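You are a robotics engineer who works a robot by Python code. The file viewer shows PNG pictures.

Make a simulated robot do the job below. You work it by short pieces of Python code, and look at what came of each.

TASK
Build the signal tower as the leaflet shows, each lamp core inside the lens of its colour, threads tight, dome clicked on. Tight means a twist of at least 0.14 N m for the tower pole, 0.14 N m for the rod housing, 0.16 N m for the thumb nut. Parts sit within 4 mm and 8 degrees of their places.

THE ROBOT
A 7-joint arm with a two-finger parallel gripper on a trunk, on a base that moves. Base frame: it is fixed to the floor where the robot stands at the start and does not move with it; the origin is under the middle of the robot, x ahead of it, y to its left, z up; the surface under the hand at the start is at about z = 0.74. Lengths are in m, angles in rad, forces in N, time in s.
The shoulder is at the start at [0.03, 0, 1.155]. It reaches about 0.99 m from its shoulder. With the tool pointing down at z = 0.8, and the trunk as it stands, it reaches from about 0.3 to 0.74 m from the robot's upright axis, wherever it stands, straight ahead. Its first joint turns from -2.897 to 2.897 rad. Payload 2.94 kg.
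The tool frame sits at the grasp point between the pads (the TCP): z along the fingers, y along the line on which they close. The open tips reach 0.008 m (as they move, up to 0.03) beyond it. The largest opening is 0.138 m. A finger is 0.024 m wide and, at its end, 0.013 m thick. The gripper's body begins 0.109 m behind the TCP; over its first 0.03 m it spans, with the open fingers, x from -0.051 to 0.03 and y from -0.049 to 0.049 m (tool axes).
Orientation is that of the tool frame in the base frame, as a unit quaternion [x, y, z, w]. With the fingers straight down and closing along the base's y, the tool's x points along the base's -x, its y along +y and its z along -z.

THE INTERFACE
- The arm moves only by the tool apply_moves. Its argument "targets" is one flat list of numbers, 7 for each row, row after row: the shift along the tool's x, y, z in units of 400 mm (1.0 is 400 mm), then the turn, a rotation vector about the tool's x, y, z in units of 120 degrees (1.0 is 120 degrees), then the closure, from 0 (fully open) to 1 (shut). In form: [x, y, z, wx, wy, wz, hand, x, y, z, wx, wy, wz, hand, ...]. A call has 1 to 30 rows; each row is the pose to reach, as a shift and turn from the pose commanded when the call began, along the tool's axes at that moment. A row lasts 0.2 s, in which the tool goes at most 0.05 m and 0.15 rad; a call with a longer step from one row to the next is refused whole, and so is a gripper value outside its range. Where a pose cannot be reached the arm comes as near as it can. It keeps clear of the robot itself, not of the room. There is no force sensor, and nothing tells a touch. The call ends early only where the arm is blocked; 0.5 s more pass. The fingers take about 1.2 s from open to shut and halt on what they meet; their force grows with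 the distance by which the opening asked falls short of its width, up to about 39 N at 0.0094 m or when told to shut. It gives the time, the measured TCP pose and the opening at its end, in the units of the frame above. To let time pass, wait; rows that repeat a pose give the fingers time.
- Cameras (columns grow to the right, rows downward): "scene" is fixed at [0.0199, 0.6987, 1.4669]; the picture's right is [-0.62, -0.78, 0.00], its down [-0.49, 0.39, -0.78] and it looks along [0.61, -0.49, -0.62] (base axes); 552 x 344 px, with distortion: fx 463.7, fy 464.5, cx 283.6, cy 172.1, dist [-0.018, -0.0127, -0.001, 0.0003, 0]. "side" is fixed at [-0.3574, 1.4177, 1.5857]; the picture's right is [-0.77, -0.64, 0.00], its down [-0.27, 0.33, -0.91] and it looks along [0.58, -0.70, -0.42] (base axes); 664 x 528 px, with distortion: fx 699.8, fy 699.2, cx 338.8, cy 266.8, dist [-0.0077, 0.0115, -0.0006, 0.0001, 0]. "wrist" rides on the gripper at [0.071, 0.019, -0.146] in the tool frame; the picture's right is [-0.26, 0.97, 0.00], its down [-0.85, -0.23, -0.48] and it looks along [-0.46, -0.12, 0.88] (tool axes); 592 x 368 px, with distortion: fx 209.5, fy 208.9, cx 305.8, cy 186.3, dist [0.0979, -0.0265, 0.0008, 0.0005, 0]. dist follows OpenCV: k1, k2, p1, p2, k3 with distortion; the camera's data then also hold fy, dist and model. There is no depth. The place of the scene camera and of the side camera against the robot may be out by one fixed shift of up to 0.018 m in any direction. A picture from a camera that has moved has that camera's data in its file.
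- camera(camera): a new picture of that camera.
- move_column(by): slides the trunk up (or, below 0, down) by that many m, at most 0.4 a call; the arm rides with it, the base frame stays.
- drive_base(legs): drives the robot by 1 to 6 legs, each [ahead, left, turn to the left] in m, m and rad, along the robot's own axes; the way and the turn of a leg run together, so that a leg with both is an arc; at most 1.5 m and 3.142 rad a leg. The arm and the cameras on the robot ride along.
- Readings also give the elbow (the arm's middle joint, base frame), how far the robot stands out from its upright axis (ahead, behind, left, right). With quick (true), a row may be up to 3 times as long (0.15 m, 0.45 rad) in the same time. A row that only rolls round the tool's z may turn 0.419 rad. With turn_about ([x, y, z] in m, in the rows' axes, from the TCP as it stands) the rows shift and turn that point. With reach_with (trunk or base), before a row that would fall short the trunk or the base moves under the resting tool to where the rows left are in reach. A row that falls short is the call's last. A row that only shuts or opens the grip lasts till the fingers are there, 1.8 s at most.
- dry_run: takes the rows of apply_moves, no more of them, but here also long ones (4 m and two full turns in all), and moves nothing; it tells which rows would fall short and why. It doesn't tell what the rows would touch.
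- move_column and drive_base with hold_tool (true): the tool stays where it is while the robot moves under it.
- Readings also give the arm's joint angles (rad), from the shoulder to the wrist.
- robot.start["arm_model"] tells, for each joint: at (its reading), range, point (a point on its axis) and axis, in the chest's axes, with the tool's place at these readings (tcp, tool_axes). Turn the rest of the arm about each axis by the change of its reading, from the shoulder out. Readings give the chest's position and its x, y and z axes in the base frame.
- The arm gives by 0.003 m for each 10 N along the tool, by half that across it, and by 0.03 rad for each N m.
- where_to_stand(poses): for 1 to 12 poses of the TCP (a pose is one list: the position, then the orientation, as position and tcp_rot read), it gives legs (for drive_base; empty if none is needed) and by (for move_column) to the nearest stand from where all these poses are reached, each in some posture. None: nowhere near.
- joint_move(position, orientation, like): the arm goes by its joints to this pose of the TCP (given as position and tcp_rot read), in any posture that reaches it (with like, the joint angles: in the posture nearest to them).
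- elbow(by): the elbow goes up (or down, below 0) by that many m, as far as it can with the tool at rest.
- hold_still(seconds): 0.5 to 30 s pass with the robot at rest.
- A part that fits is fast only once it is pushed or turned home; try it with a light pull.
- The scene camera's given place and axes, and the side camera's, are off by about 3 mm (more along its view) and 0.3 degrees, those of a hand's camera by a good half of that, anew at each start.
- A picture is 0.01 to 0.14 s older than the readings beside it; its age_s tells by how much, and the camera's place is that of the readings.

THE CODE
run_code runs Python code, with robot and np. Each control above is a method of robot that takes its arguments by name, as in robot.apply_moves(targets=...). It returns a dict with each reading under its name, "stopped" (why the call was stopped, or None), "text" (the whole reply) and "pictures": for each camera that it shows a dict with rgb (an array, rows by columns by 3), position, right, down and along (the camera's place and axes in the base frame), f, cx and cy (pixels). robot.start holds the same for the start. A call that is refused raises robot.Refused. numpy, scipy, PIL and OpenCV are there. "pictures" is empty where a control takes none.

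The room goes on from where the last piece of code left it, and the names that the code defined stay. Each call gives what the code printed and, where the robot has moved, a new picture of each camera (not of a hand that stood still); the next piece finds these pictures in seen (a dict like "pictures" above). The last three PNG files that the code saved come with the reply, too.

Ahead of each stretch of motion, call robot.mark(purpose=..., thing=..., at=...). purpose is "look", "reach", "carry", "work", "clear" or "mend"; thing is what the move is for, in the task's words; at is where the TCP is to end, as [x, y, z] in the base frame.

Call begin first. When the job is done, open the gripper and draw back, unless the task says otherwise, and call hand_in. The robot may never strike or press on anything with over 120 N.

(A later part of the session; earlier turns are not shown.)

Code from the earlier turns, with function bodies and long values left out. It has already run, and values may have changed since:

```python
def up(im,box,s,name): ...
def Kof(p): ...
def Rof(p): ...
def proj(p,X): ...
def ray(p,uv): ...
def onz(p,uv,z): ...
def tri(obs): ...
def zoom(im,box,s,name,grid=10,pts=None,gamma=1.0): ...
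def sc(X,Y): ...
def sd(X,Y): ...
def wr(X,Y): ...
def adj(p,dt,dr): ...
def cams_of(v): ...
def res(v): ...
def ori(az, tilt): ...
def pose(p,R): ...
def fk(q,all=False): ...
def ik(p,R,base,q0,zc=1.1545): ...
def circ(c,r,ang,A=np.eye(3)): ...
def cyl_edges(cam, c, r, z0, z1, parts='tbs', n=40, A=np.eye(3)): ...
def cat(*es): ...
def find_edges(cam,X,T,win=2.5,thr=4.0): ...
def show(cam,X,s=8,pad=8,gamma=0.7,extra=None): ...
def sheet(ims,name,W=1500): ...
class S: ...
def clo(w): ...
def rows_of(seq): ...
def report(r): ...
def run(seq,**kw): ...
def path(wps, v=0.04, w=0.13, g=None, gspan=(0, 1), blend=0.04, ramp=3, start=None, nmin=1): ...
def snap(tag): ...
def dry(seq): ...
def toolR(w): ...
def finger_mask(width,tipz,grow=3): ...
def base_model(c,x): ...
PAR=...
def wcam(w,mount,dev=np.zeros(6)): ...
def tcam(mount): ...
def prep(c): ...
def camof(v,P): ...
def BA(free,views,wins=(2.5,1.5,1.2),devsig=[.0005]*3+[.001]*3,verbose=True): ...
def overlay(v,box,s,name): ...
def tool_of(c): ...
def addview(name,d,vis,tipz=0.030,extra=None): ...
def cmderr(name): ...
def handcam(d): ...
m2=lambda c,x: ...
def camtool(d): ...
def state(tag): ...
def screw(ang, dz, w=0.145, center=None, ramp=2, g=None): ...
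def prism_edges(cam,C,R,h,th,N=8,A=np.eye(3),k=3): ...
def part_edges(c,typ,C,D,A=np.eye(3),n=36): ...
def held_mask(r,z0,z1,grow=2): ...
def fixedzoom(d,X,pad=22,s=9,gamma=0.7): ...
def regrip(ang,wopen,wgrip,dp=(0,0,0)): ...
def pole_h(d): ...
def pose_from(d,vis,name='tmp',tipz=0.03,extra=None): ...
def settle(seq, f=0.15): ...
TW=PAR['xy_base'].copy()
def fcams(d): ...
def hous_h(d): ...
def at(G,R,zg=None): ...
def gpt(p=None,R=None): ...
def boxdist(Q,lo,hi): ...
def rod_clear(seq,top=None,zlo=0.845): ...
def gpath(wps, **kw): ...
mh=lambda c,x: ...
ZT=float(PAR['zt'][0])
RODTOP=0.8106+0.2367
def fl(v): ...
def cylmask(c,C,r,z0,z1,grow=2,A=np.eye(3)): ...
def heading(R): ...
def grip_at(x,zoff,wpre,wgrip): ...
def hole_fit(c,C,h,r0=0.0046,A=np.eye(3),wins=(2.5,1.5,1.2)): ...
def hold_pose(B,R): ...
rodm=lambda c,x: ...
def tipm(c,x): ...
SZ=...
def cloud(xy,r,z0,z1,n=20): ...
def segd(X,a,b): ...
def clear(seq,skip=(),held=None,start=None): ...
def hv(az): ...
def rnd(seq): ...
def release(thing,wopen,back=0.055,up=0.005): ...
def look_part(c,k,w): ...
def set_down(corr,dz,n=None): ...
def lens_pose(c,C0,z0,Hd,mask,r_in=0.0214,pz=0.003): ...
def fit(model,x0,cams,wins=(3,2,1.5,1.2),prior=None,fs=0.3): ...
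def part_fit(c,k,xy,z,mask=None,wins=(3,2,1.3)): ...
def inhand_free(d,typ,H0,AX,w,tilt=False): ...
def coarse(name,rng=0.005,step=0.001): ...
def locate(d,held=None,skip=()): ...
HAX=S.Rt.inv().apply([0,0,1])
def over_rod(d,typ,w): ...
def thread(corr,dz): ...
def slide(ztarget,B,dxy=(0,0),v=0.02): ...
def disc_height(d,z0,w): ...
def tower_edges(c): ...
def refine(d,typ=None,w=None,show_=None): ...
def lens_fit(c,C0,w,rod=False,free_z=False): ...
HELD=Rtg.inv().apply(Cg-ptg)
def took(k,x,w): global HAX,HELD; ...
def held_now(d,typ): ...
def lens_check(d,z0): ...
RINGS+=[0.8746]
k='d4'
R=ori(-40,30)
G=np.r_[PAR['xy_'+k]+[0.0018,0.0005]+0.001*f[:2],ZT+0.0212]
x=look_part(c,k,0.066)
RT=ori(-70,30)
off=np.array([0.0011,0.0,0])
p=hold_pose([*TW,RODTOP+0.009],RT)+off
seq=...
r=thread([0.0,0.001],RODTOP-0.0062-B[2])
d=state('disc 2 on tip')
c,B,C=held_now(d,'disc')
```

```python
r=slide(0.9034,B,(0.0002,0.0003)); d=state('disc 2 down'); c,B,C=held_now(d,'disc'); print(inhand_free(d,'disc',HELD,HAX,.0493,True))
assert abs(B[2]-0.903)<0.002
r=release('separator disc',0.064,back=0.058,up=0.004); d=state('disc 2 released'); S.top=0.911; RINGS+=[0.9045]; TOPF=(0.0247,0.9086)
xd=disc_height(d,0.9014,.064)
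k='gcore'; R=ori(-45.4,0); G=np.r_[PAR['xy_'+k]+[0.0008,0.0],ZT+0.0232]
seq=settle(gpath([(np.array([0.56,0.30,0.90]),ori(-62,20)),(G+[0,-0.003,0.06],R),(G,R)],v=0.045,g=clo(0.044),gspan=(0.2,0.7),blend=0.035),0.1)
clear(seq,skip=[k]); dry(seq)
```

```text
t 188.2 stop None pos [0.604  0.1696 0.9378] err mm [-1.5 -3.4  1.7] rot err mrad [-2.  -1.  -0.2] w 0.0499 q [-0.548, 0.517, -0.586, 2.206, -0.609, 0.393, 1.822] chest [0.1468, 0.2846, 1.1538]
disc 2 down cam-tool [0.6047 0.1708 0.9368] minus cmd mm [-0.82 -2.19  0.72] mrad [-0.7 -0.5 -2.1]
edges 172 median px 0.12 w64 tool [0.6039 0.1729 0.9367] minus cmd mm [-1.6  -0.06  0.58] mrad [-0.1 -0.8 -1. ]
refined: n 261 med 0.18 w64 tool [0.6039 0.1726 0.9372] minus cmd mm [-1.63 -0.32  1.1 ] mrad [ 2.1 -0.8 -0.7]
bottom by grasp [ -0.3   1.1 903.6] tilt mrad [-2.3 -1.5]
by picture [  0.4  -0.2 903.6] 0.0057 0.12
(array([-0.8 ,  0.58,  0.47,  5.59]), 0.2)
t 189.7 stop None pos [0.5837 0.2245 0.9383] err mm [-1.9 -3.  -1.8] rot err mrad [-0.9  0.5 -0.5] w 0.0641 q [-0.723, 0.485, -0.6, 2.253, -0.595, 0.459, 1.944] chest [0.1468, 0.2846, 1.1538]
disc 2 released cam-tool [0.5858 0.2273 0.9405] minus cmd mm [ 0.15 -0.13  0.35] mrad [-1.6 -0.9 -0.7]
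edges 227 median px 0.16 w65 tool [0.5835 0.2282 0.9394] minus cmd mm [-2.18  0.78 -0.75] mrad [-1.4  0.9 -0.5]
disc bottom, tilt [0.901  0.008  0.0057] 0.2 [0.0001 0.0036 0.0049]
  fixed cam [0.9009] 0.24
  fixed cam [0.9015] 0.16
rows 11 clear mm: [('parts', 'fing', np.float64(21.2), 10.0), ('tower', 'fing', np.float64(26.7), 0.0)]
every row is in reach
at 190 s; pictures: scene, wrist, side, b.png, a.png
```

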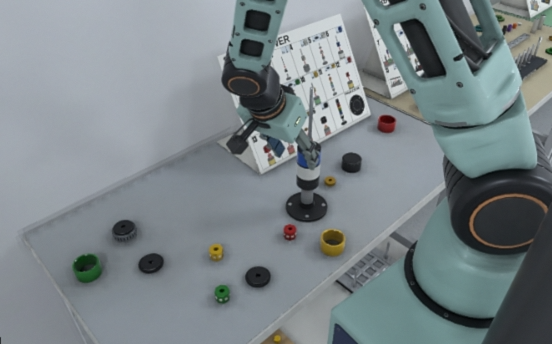

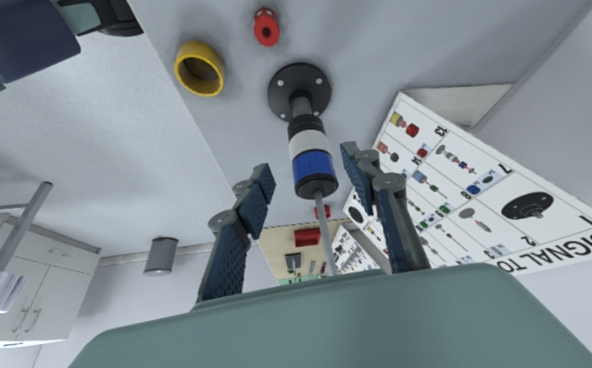

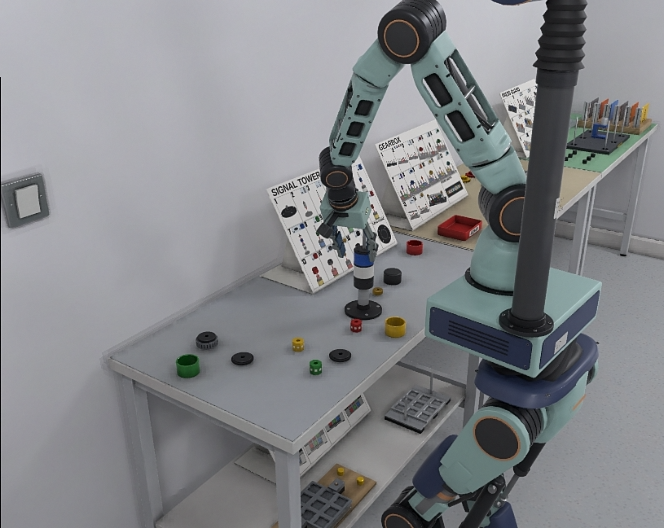

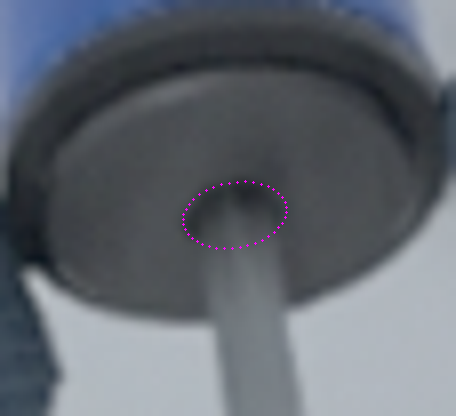

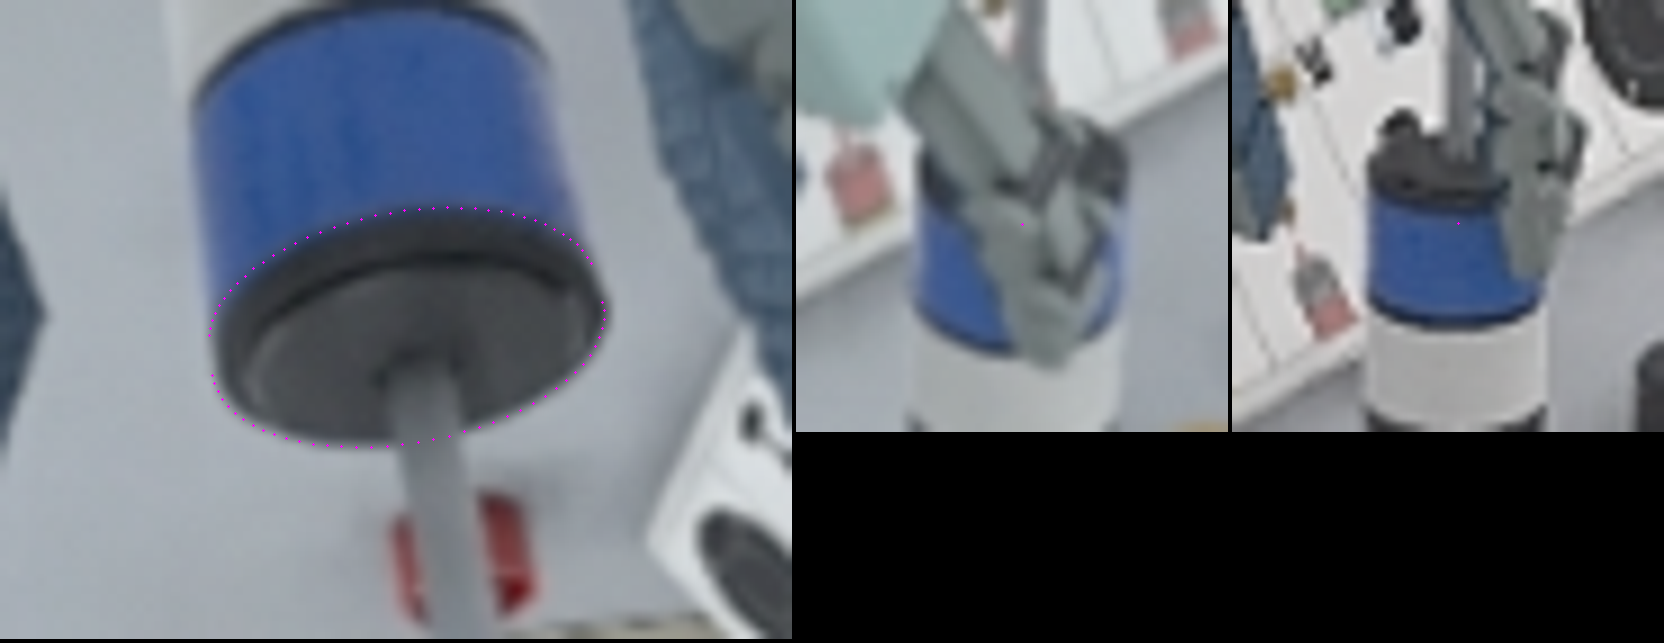

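```python
TOPF=(0.0247,0.9083); RINGS[-1]=0.9042
robot.mark(purpose='reach',thing='green lamp core',at=fl(at(G,R)))
r=run(seq); d=state('at green core'); c=locate(d); x=look_part(c,k,0.044)
```

```text
t 192.3 stop None pos [0.5141 0.4474 0.7769] err mm [-2.8 -4.1  1.1] rot err mrad [ 0.   0.  -2.4] w 0.0447 q [-0.407, 0.782, 0.051, 2.176, -0.19, 0.19, 1.422] chest [0.1467, 0.2846, 1.1538]
at green core cam-tool [0.5162 0.4486 0.7759] minus cmd mm [-0.72 -2.91  0.11] mrad [ 1.4  3.1 -3.7]
edges 111 median px 0.22 w66 tool [0.5158 0.4495 0.7757] minus cmd mm [-1.15 -2.02 -0.07] mrad [ 1.9  2.6 -2.9]
vs map mm [-0.  0.] 0.17
part - G (fwd,left,up) mm [ -1.2   1.7 -23.1]
at 192 s; pictures: scene, wrist, side, b.png
```

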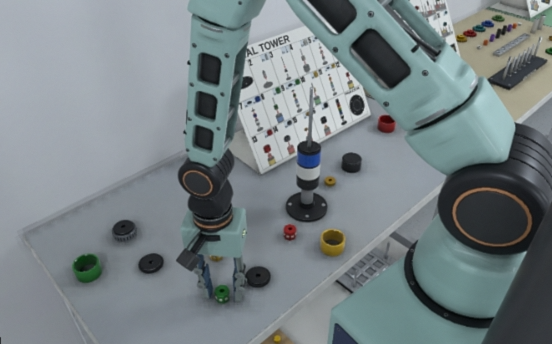

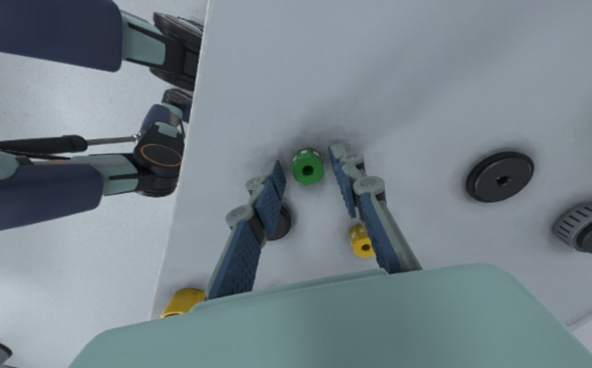

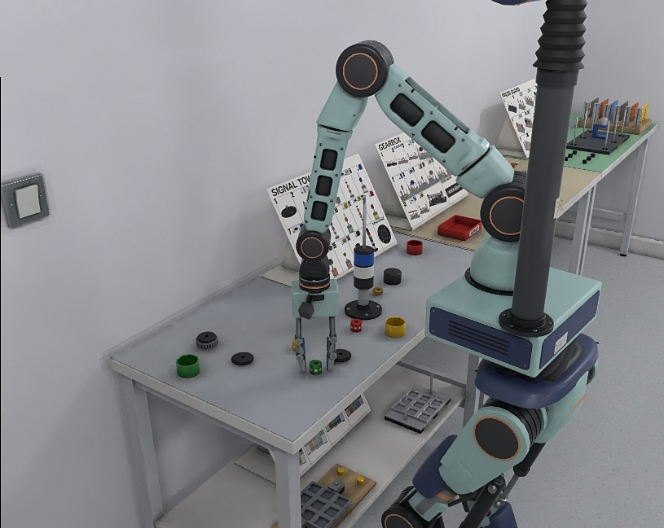

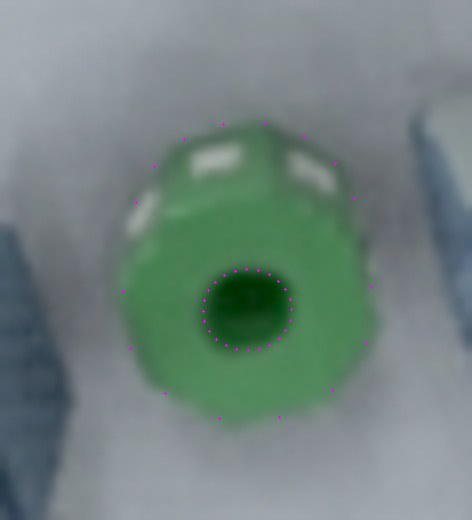

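```python
r=run([(S.p,S.R,clo(0.021))]); x=x.copy(); x[:2]-=0.0017*heading(S.R)[1,:2]; d=took(k,x,0.026)
assert 0.024<r['gripper_width']<0.028
RT=ori(-50,0); off=np.array([0.0008,0.0006,0])
def carry_over(typ,hover=0.009,lift=0.06,stand=0.075,Rmid=None):
    p=hold_pose([*TW,RODTOP+hover],RT)+off; u=(S.p-p)*[1,1,0]; u/=np.linalg.norm(u)
    seq=settle(path([(S.p+[0,0,lift],S.R),(p+stand*u+[0,0,0.02],RT if Rmid is None else Rmid),(p+[0,0,0.018],RT),(p,RT)],v=0.044,blend=0.03),0.1)
    clear(seq,held=SZ[typ]); return seq
robot.mark(purpose='carry',thing='green lamp core',at=fl(hold_pose([*TW,0.911],RT)))
r=run(carry_over('core')); d=state('green core over rod'); c,B,C,xr=over_rod(d,'core',.026); overlay(S.v,(0,0,592,300),2.5,'c.png')
```

```text
t 193.0 stop None pos [0.514  0.4474 0.7768] err mm [-2.9 -4.1  1. ] rot err mrad [-1.8  0.8  0.2] w 0.0261 q [-0.407, 0.782, 0.051, 2.176, -0.192, 0.19, 1.419] chest [0.1467, 0.2846, 1.1538]
gcore gripped cam-tool [0.5163 0.4489 0.7766] minus cmd mm [-0.67 -2.67  0.78] mrad [1.  1.9 1.9]
edges 60 median px 0.18 w67 tool [0.5148 0.4497 0.7762] minus cmd mm [-2.13 -1.8   0.45] mrad [1.3 2.1 2.2]
part - G (fwd,left,up) mm [ -0.4   0.2 -23.7] r 0.0046 0.16
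rows 15 clear mm: [('rod', 'held', np.float64(9.0), 15.0), ('rod', 'fing', np.float64(18.7), 15.0), ('parts', 'fing', np.float64(26.5), 0.0)]
t 196.4 stop None pos [0.6051 0.1639 1.0958] err mm [-2.6 -1.2  0.8] rot err mrad [-5.4  2.5  3.5] w 0.0261 q [0.305, 0.239, 0.04, 1.801, -0.014, 1.103, 0.607] chest [0.1471, 0.2853, 1.1539]
green core over rod cam-tool [0.6075 0.1643 1.0968] minus cmd mm [-0.18 -0.85  1.88] mrad [-1.5  1.9  2.7]
edges 213 median px 0.15 w68 tool [0.6063 0.1646 1.0973] minus cmd mm [-1.33 -0.54  2.35] mrad [-1.4  2.6  2.5]
refined: n 324 med 0.17 w68 tool [0.6064 0.1642 1.0976] minus cmd mm [-1.28 -0.88  2.65] mrad [-0.4  2.9  2.2]
bottom by grasp [  -0.6   -0.3 1059. ] tilt mrad [1.  1.9]
by picture [  -0.6   -0.4 1059. ] 0.0049 0.26
rod [-0.06 -0.05] 0.1 25 free in-hand (array([ -0.07,  -0.08,   1.87, -30.54]), 0.18)
at 196 s; pictures: scene, wrist, side, b.png, a.png, c.png
```

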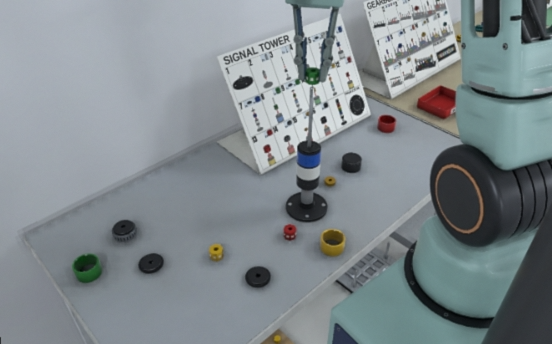

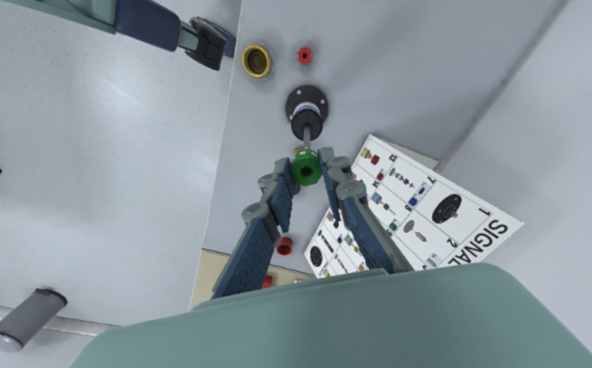

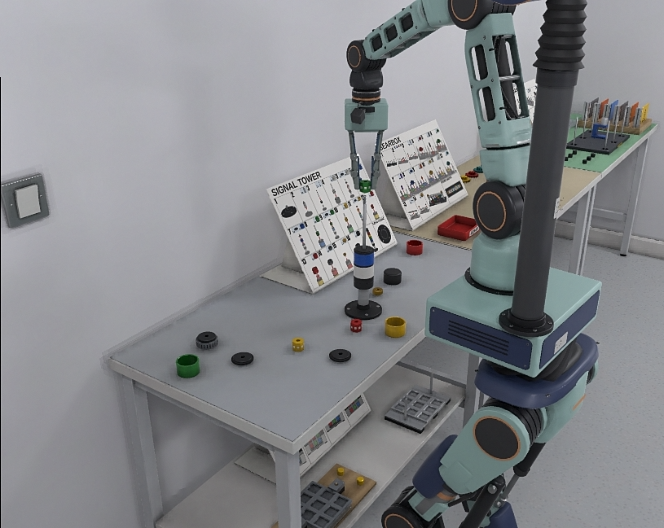

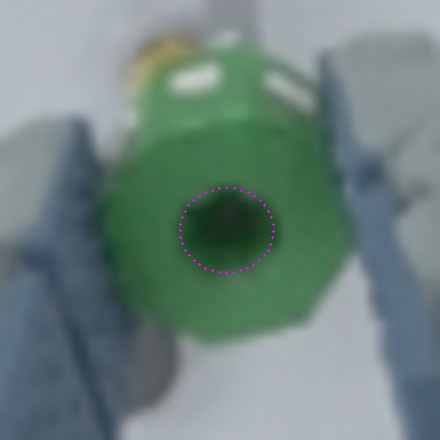

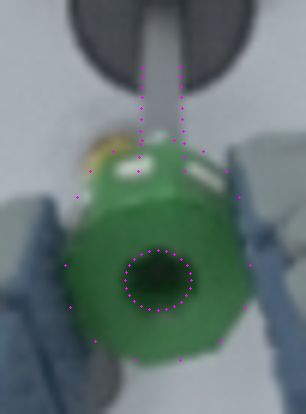

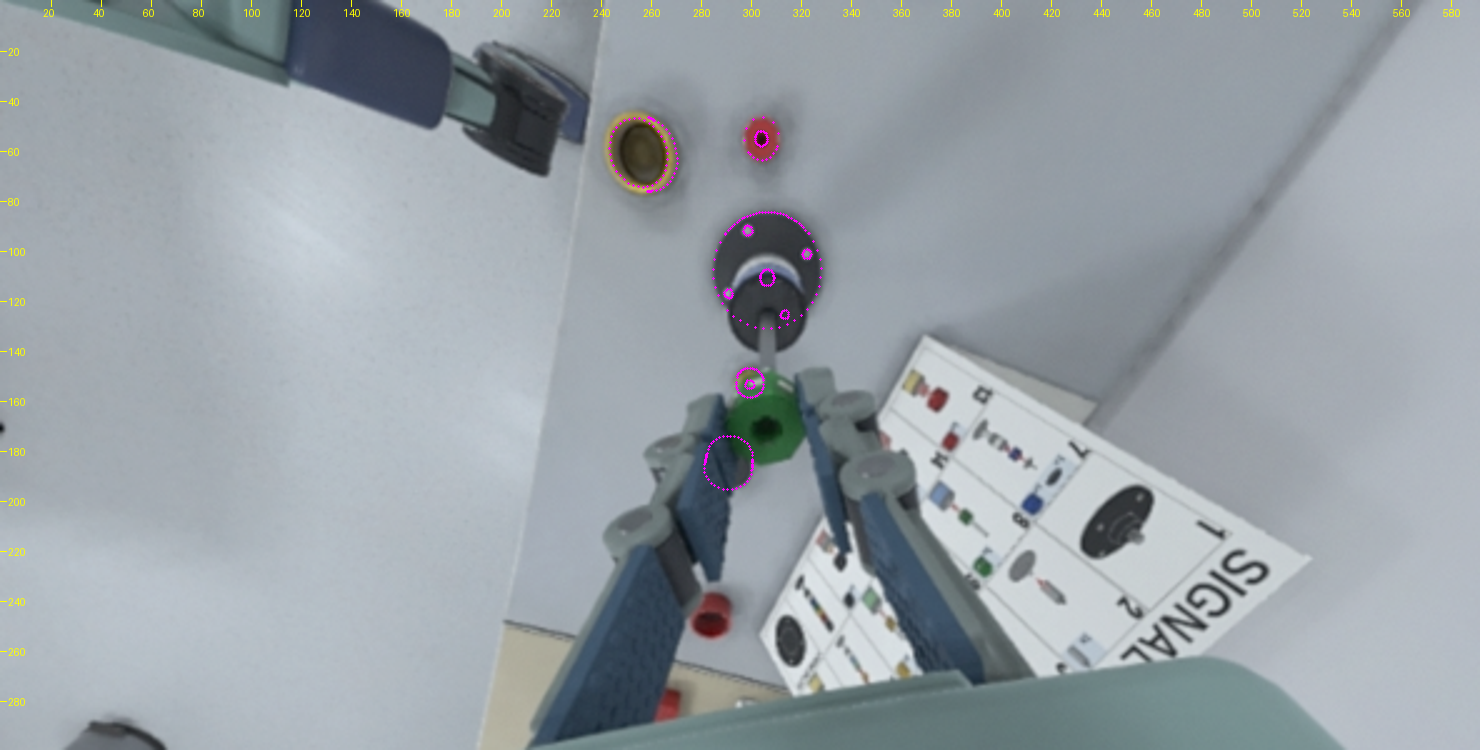

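```python
r=thread([0.0005,0.0003],RODTOP-0.007-B[2]); d=state('green core on tip'); c,B,C=held_now(d,'core')
```

```text
t 197.7 stop None pos [0.6075 0.1636 1.0774] err mm [-0.7 -1.8  1.1] rot err mrad [-1.   2.7  3.5] w 0.0261 q [0.304, 0.264, 0.038, 1.829, -0.014, 1.052, 0.607] chest [0.1471, 0.2853, 1.1539]
green core on tip cam-tool [0.6072 0.1644 1.0769] minus cmd mm [-0.99 -1.    0.62] mrad [-2.5  4.6  2.3]
edges 216 median px 0.17 w69 tool [0.6079 0.1642 1.0779] minus cmd mm [-0.29 -1.16  1.61] mrad [-2.6  3.9  2. ]
refined: n 316 med 0.19 w69 tool [0.6074 0.1637 1.0781] minus cmd mm [-0.71 -1.73  1.84] mrad [-0.9  2.9  2. ]
bottom by grasp [   0.5   -0.9 1039.5] tilt mrad [0.9 2.3]
by picture [   0.5   -0.8 1039.5] 0.005 0.27
at 198 s; pictures: scene, wrist, side, b.png
```

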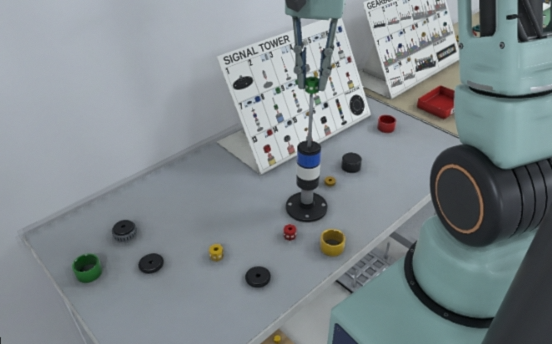

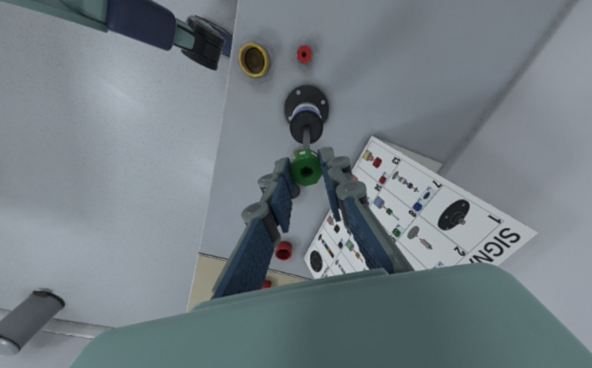

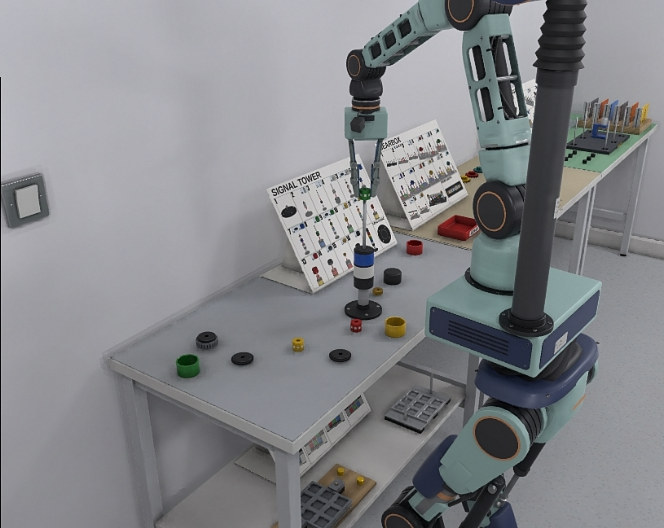

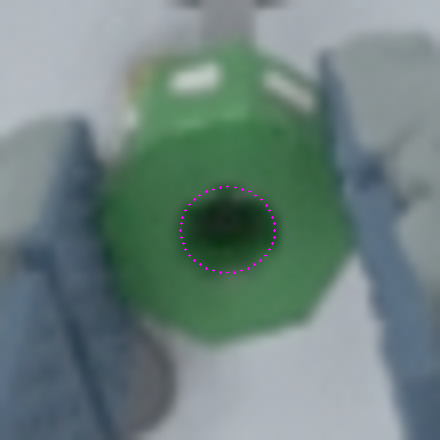

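```python
r=slide(0.9122,B,(-0.0002,0.0004)); d=state('green core down'); c,B,C=held_now(d,'core')
sheet([zoom(d['wrist']['rgb'],(255,110,360,310),5,None,10,gamma=0.7)]+fixedzoom(d,[*TW,0.92],28,8),'a.png')
```

```text
t 200.1 stop None pos [0.6069 0.1634 0.9501] err mm [-1.1 -2.4  1.1] rot err mrad [-1.   2.7  3.5] w 0.0261 q [0.318, 0.461, 0.058, 1.96, -0.044, 0.724, 0.632] chest [0.1472, 0.2853, 1.1536]
green core down cam-tool [0.6081 0.1641 0.9491] minus cmd mm [ 0.14 -1.67  0.07] mrad [-2.9  3.7  2.3]
edges 212 median px 0.15 w70 tool [0.6075 0.1647 0.9496] minus cmd mm [-0.44 -1.12  0.55] mrad [-2.8  3.9  2.4]
refined: n 305 med 0.18 w70 tool [0.6075 0.1639 0.9499] minus cmd mm [-0.41 -1.93  0.86] mrad [0.9 4.  1.6]
bottom by grasp [  0.5  -0.6 911.2] tilt mrad [2.  0.5]
by picture [  1.1  -2.3 911.2] 0.0042 0.16
at 200 s; pictures: scene, wrist, side, b.png, a.png
```

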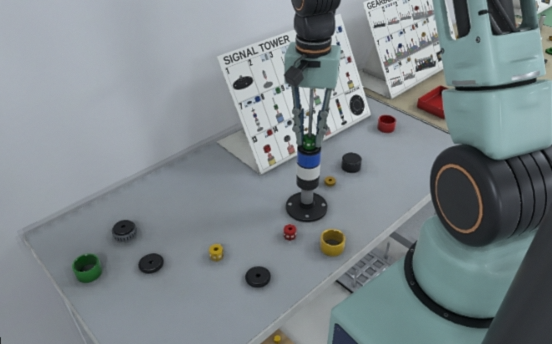

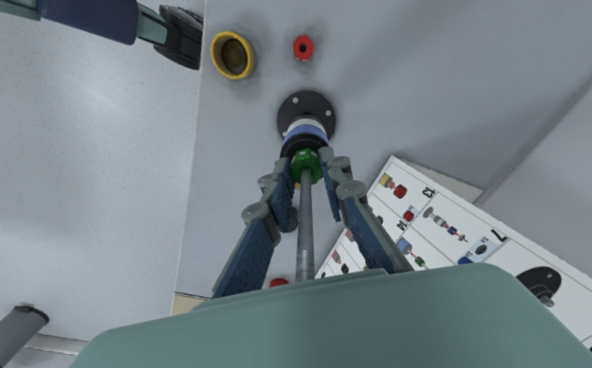

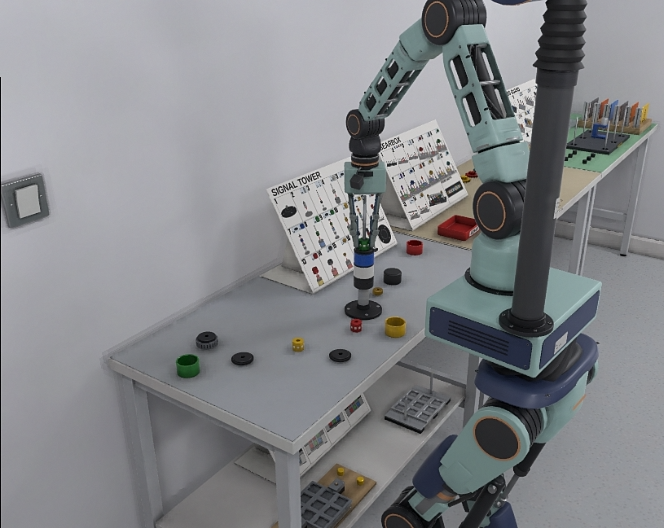

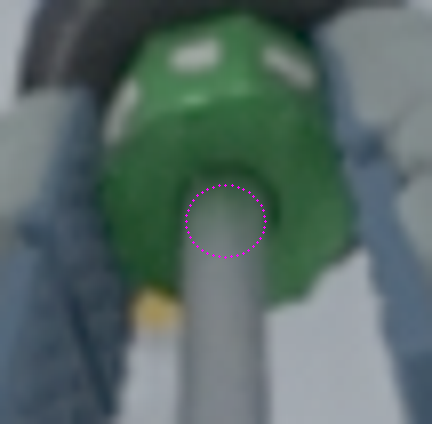

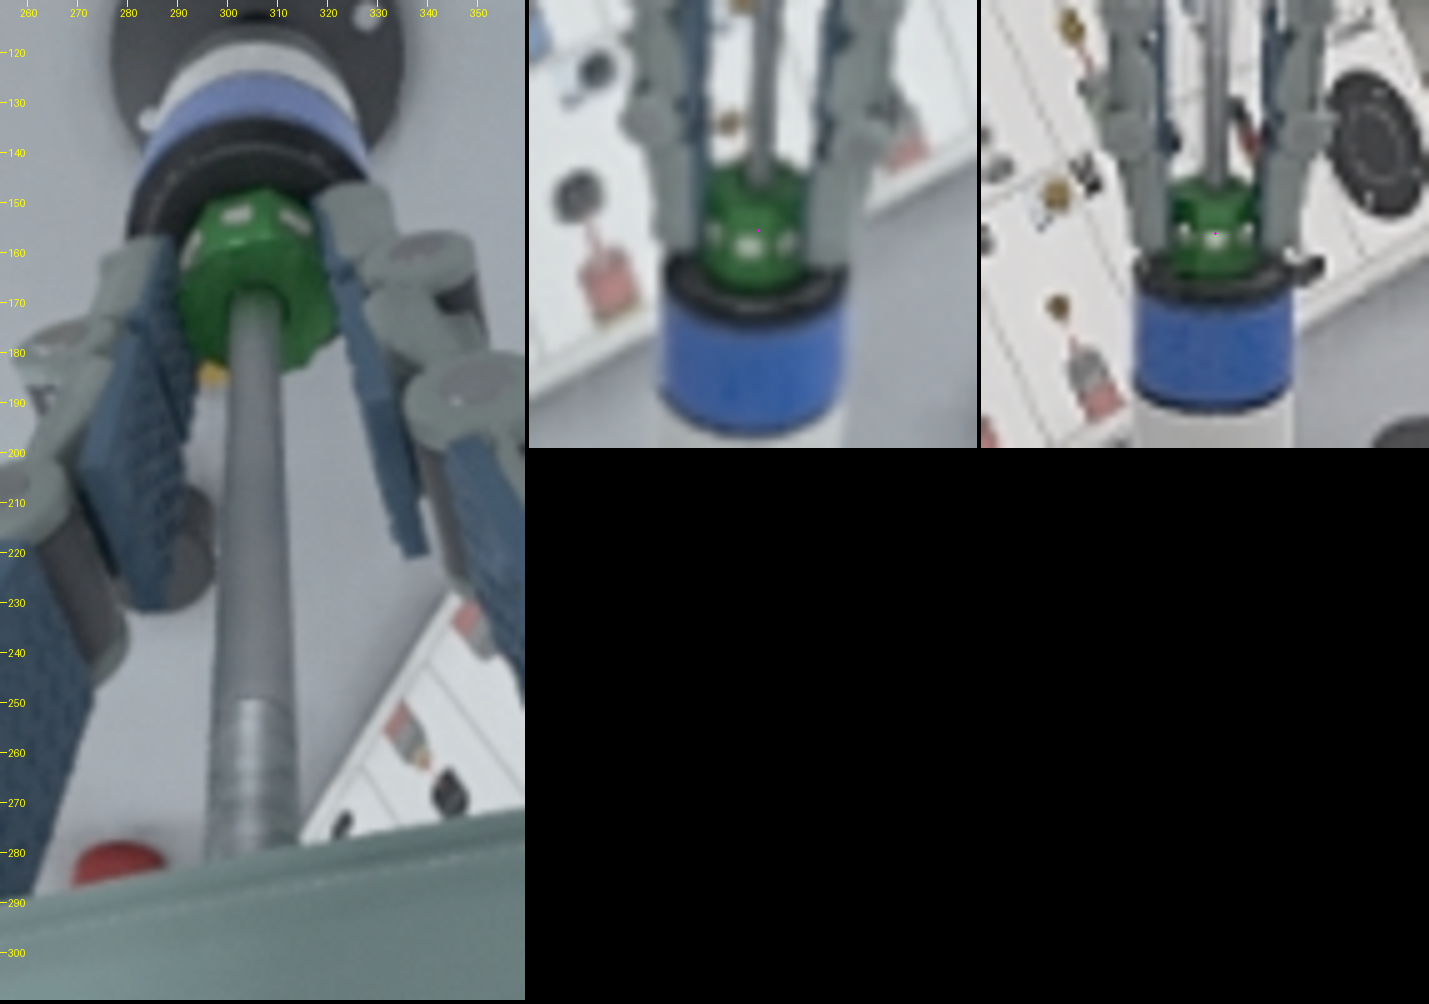

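```python
r=release('green lamp core',0.045,back=0.065,up=0.022); d=state('green core released'); S.core=1
sheet([zoom(d['wrist']['rgb'],(255,130,360,270),5,None,10,gamma=0.7)]+fixedzoom(d,[*TW,0.91],28,8),'a.png')
k='glens'; R=ori(-35,0); G=np.r_[PAR['xy_'+k]+[0.0018,0.0012],ZT+0.028]
seq=settle(gpath([(np.array([0.585,0.30,0.945]),ori(-48,0)),(G+[-0.006,-0.012,0.065],R),(G,R)],v=0.045,g=clo(0.07),gspan=(0.2,0.7),blend=0.035),0.1)
clear(seq,skip=[k]); dry(seq)
robot.mark(purpose='reach',thing='green lens',at=fl(at(G,R)))
r=run(seq); d=state('at green lens'); c=locate(d); x=look_part(c,k,0.07)
```

```text
t 202.4 stop None pos [0.564  0.2115 0.9714] err mm [-2.2 -4.1  0.4] rot err mrad [-2.8  3.5  3.5] w 0.0453 q [0.244, 0.305, 0.072, 2.129, -0.038, 0.709, 0.719] chest [0.1472, 0.2852, 1.1536]
green core released cam-tool [0.5655 0.2137 0.9723] minus cmd mm [-0.72 -1.9   1.32] mrad [-2.9  2.   4.1]
rows 15 clear mm: [('rod', 'body', np.float64(34.2), 0.0)]
every row is in reach
t 205.8 stop None pos [0.73   0.6259 0.7806] err mm [-2.5 -3.2  0. ] rot err mrad [-3.8  1.2 -2.9] w 0.0705 q [-0.49, 1.248, 0.143, 0.981, -0.173, 0.927, 1.253] chest [0.1471, 0.2853, 1.1538]
at green lens cam-tool [0.7315 0.6281 0.7807] minus cmd mm [-1.06 -1.03  0.07] mrad [-4.3  1.8 -2.2]
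edges 159 median px 0.24 w71 tool [0.7317 0.628  0.7803] minus cmd mm [-0.83 -1.09 -0.25] mrad [-3.3  1.5 -3.9]
vs map mm [0. 0.] 0.18
part - G (fwd,left,up) mm [ -0.8  -0.6 -27.7]
at 206 s; pictures: scene, wrist, side, a.png, b.png
```

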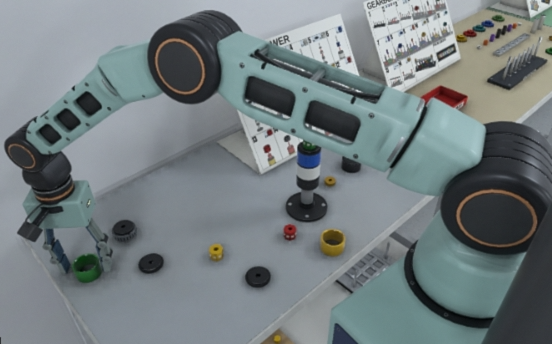

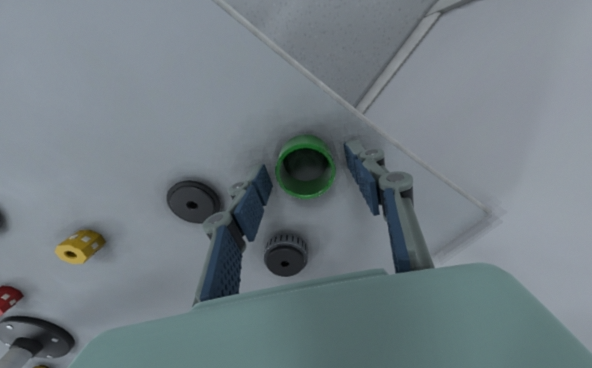

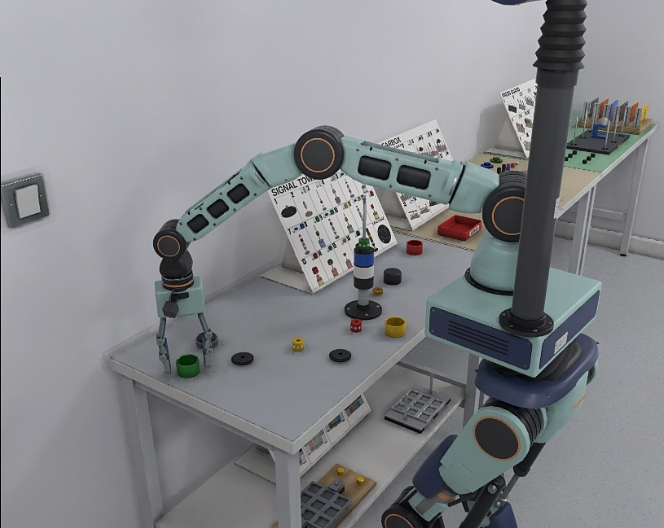

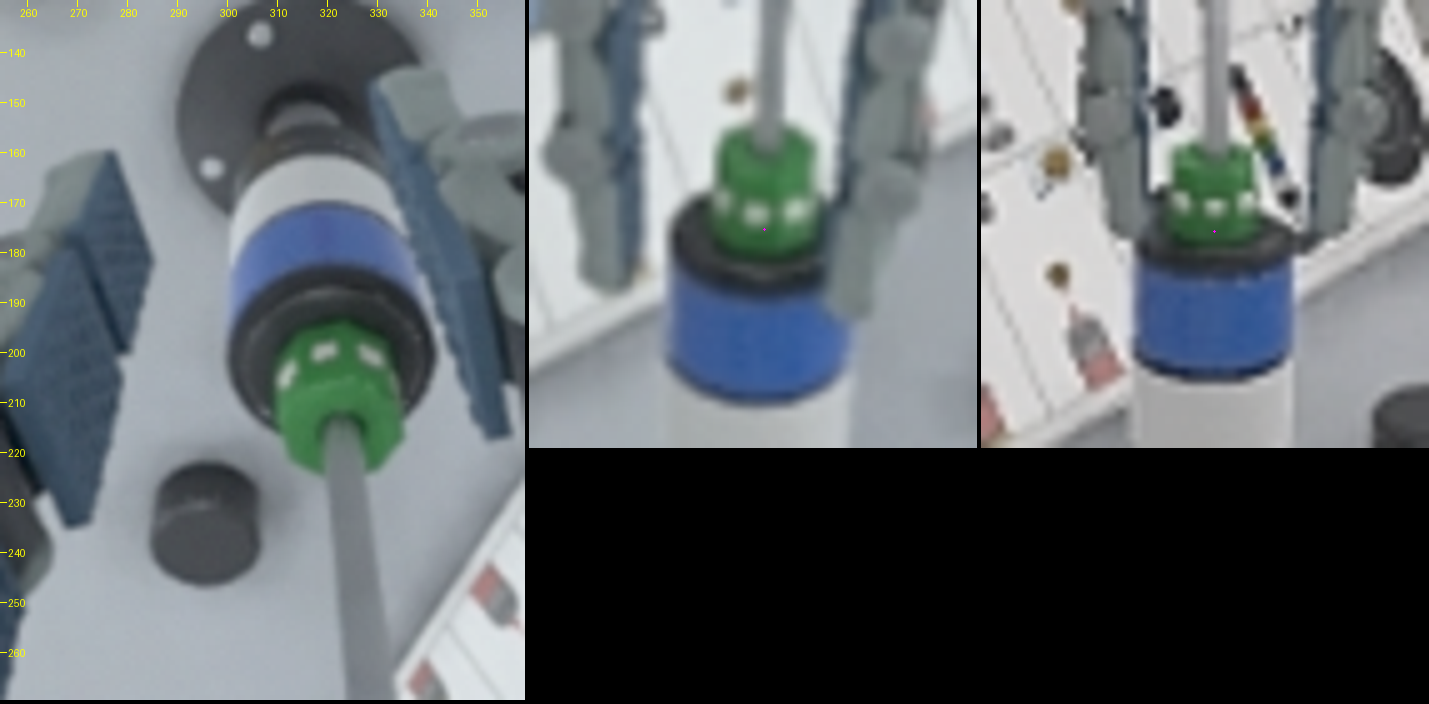

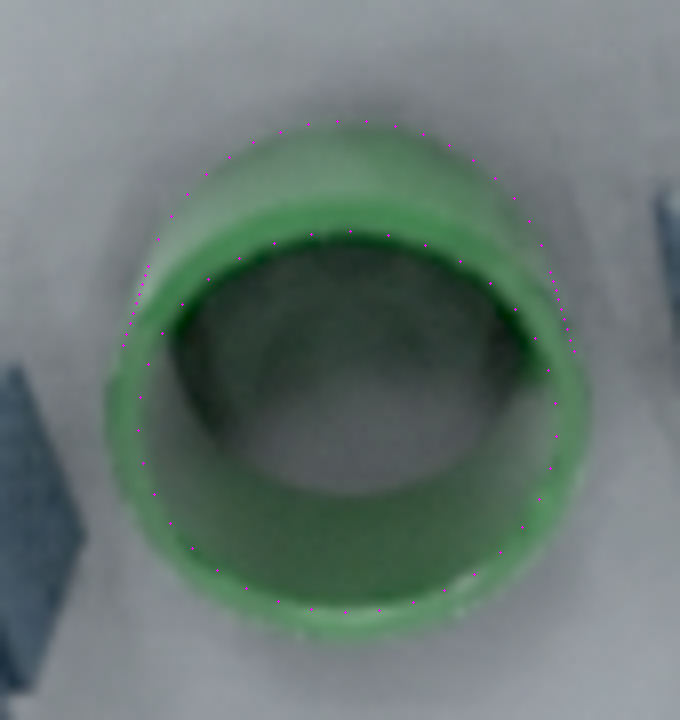

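```python
r=run([(S.p,S.R,clo(0.0455))]); d=took(k,x,0.05)
assert 0.048<r['gripper_width']<0.052
RT=ori(-50,0); SEAT=0.9083; off=np.array([0.0003,0.0015,0])
def carry_lens(SEAT,Rmid=None,stand=0.085,lift=0.06):
    p=hold_pose([*TW,RODTOP+0.016],RT)+off; pe=hold_pose([*TW,SEAT+0.007],RT)+off; u=(S.p-p)*[1,1,0]; u/=np.linalg.norm(u)
    s1=path([(S.p+[0,0,lift]-0.008*u,S.R),(p+stand*u+[0,0,0.008],RT if Rmid is None else Rmid),(p,RT)],v=0.044,blend=0.035,ramp=3)
    seq=s1+settle(path([(pe,RT)],start=s1[-1],v=0.03,ramp=3),0.1)
    clear(s1,held=(.025,.03)); clear(seq[len(s1):],start=s1[-1]); return seq
robot.mark(purpose='carry',thing='green lens',at=fl(hold_pose([*TW,SEAT],RT)))
r=run(carry_lens(SEAT)); d=state('green lens over seat'); c,B,C=held_now(d,'lens')
def fixed_check(d,C,typ):
    for kk in fcams(d):
        Hs=np.array(kk['right']); mm=lambda c,x: cyl_edges(c,C+x[0]*Hs+[0,0,x[1]],.0247,0,SZ[typ][1],'bs',40)
        xx,inf=fit(mm,[0,0],[kk],wins=(1.5,1.2),prior=[.002,.002]); print('fixed: right,up',np.round(xx*1e3,1),round(inf['mad'],2))
fixed_check(d,C,'lens'); sheet(fixedzoom(d,[*TW,0.91],28,9),'a.png')
```

```text
t 206.5 stop None pos [0.7299 0.6261 0.7807] err mm [-2.6 -3.   0.1] rot err mrad [-3.2  3.1  5.3] w 0.05 q [-0.489, 1.248, 0.145, 0.981, -0.176, 0.925, 1.244] chest [0.1471, 0.2853, 1.1538]
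glens gripped cam-tool [0.7306 0.628  0.7818] minus cmd mm [-1.97 -1.16  1.2 ] mrad [-2.9 -0.6  5.5]
edges 97 median px 0.18 w72 tool [0.7314 0.6293 0.7811] minus cmd mm [-1.11  0.21  0.49] mrad [-2.7 -0.7  5.9]
part - G (fwd,left,up) mm [ -0.    0.1 -28.5] r 0 0.26
rows 16 clear mm: [('rod', 'held', np.float64(16.0), 16.0), ('rod', 'fing', np.float64(30.7), 15.0)]
rows 8 clear mm: [('rod', 'fing', np.float64(3.2), 5.7), ('tower', 'fing', np.float64(7.8), 6.7), ('rod', 'body', np.float64(20.5), 8.0)]
t 211.7 stop None pos [0.6057 0.1629 0.9595] err mm [-1.3 -3.4  0.7] rot err mrad [0.  0.  0.9] w 0.05 q [0.278, 0.436, 0.007, 1.962, -0.003, 0.742, 0.6] chest [0.1471, 0.2853, 1.1534]
green lens over seat cam-tool [0.6069 0.1657 0.9597] minus cmd mm [-0.1  -0.56  0.88] mrad [ 0.3  0.6 -0.1]
edges 229 median px 0.16 w73 tool [0.6067 0.1655 0.9593] minus cmd mm [-0.27 -0.75  0.56] mrad [-0.4  0.4  1.4]
refined: n 293 med 0.21 w73 tool [0.6068 0.1646 0.96  ] minus cmd mm [-0.23 -1.63  1.25] mrad [3.5 0.4 0.9]
bottom by grasp [  0.1   0.  916.5] tilt mrad [ 0.4 -6.3]
by picture [  0.2   0.  916.5] 0 0.16
fixed: right,up [ 0.6 -0.5] 0.19
fixed: right,up [-0.7 -0.1] 0.16
at 212 s; pictures: scene, wrist, side, b.png, a.png
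```

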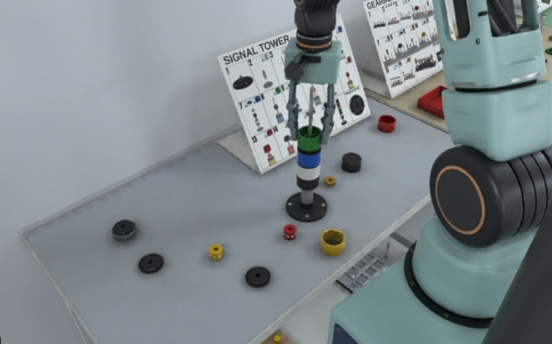

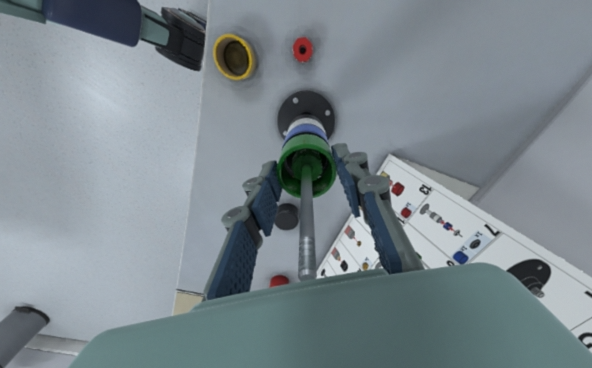

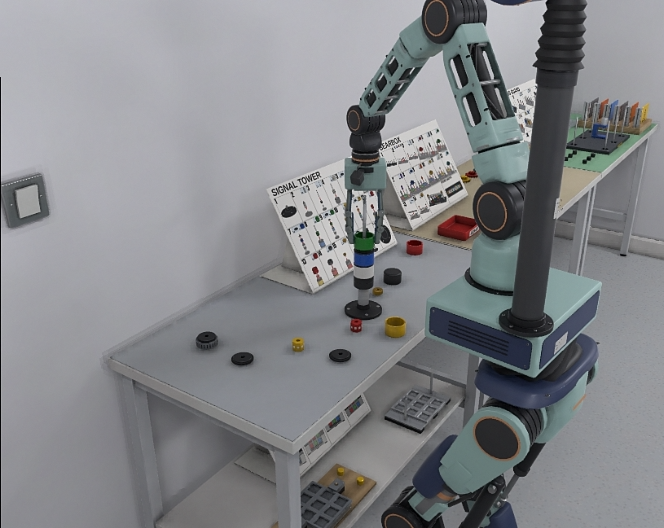

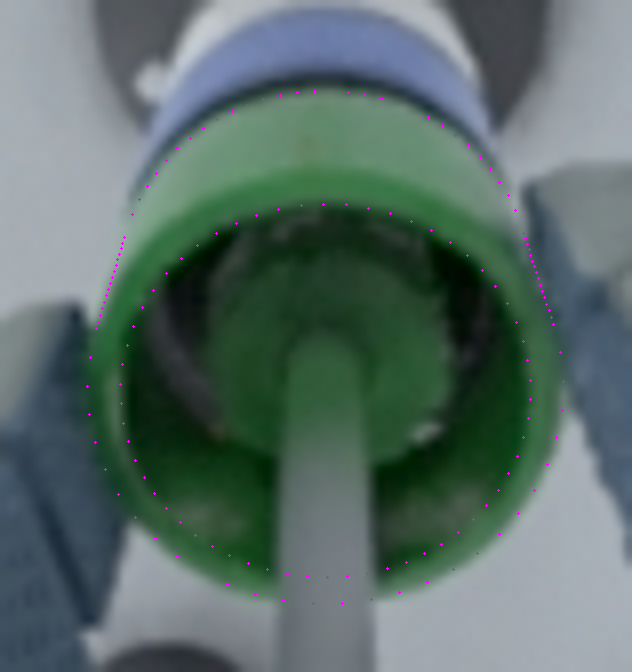

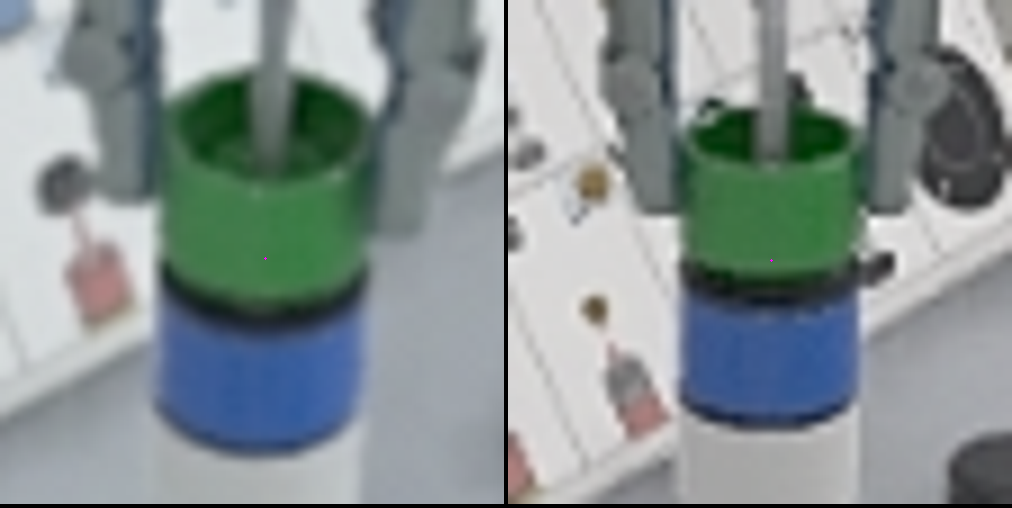

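```python
r=set_down([0.0,-0.0003],SEAT+0.0002-(B[2]-0.0003)); d=state('green lens down'); c,B,C=held_now(d,'lens'); fixed_check(d,C,'lens'); sheet(fixedzoom(d,[*TW,0.91],28,9),'a.png')
```

```text
t 212.9 stop None pos [0.6063 0.162  0.9519] err mm [-0.7 -4.   0.9] rot err mrad [0.  0.  0.9] w 0.05 q [0.279, 0.45, 0.005, 1.967, -0.003, 0.721, 0.597] chest [0.1472, 0.2853, 1.1534]
green lens down cam-tool [0.6061 0.1638 0.9512] minus cmd mm [-0.86 -2.18  0.16] mrad [ 0.8  1.6 -0.3]
edges 234 median px 0.14 w74 tool [0.6061 0.1643 0.9517] minus cmd mm [-0.86 -1.68  0.7 ] mrad [0.5 1.  0.2]
refined: n 301 med 0.19 w74 tool [0.606  0.1634 0.9523] minus cmd mm [-0.98 -2.56  1.3 ] mrad [ 4.6  0.2 -0.7]
bottom by grasp [ -0.7  -1.2 908.9] tilt mrad [ 0.2 -7.4]
by picture [ -0.5  -1.2 908.9] 0 0.17
fixed: right,up [0.5 0. ] 0.12
fixed: right,up [-0.8  0.6] 0.16
at 213 s; pictures: scene, wrist, side, b.png, a.png
```

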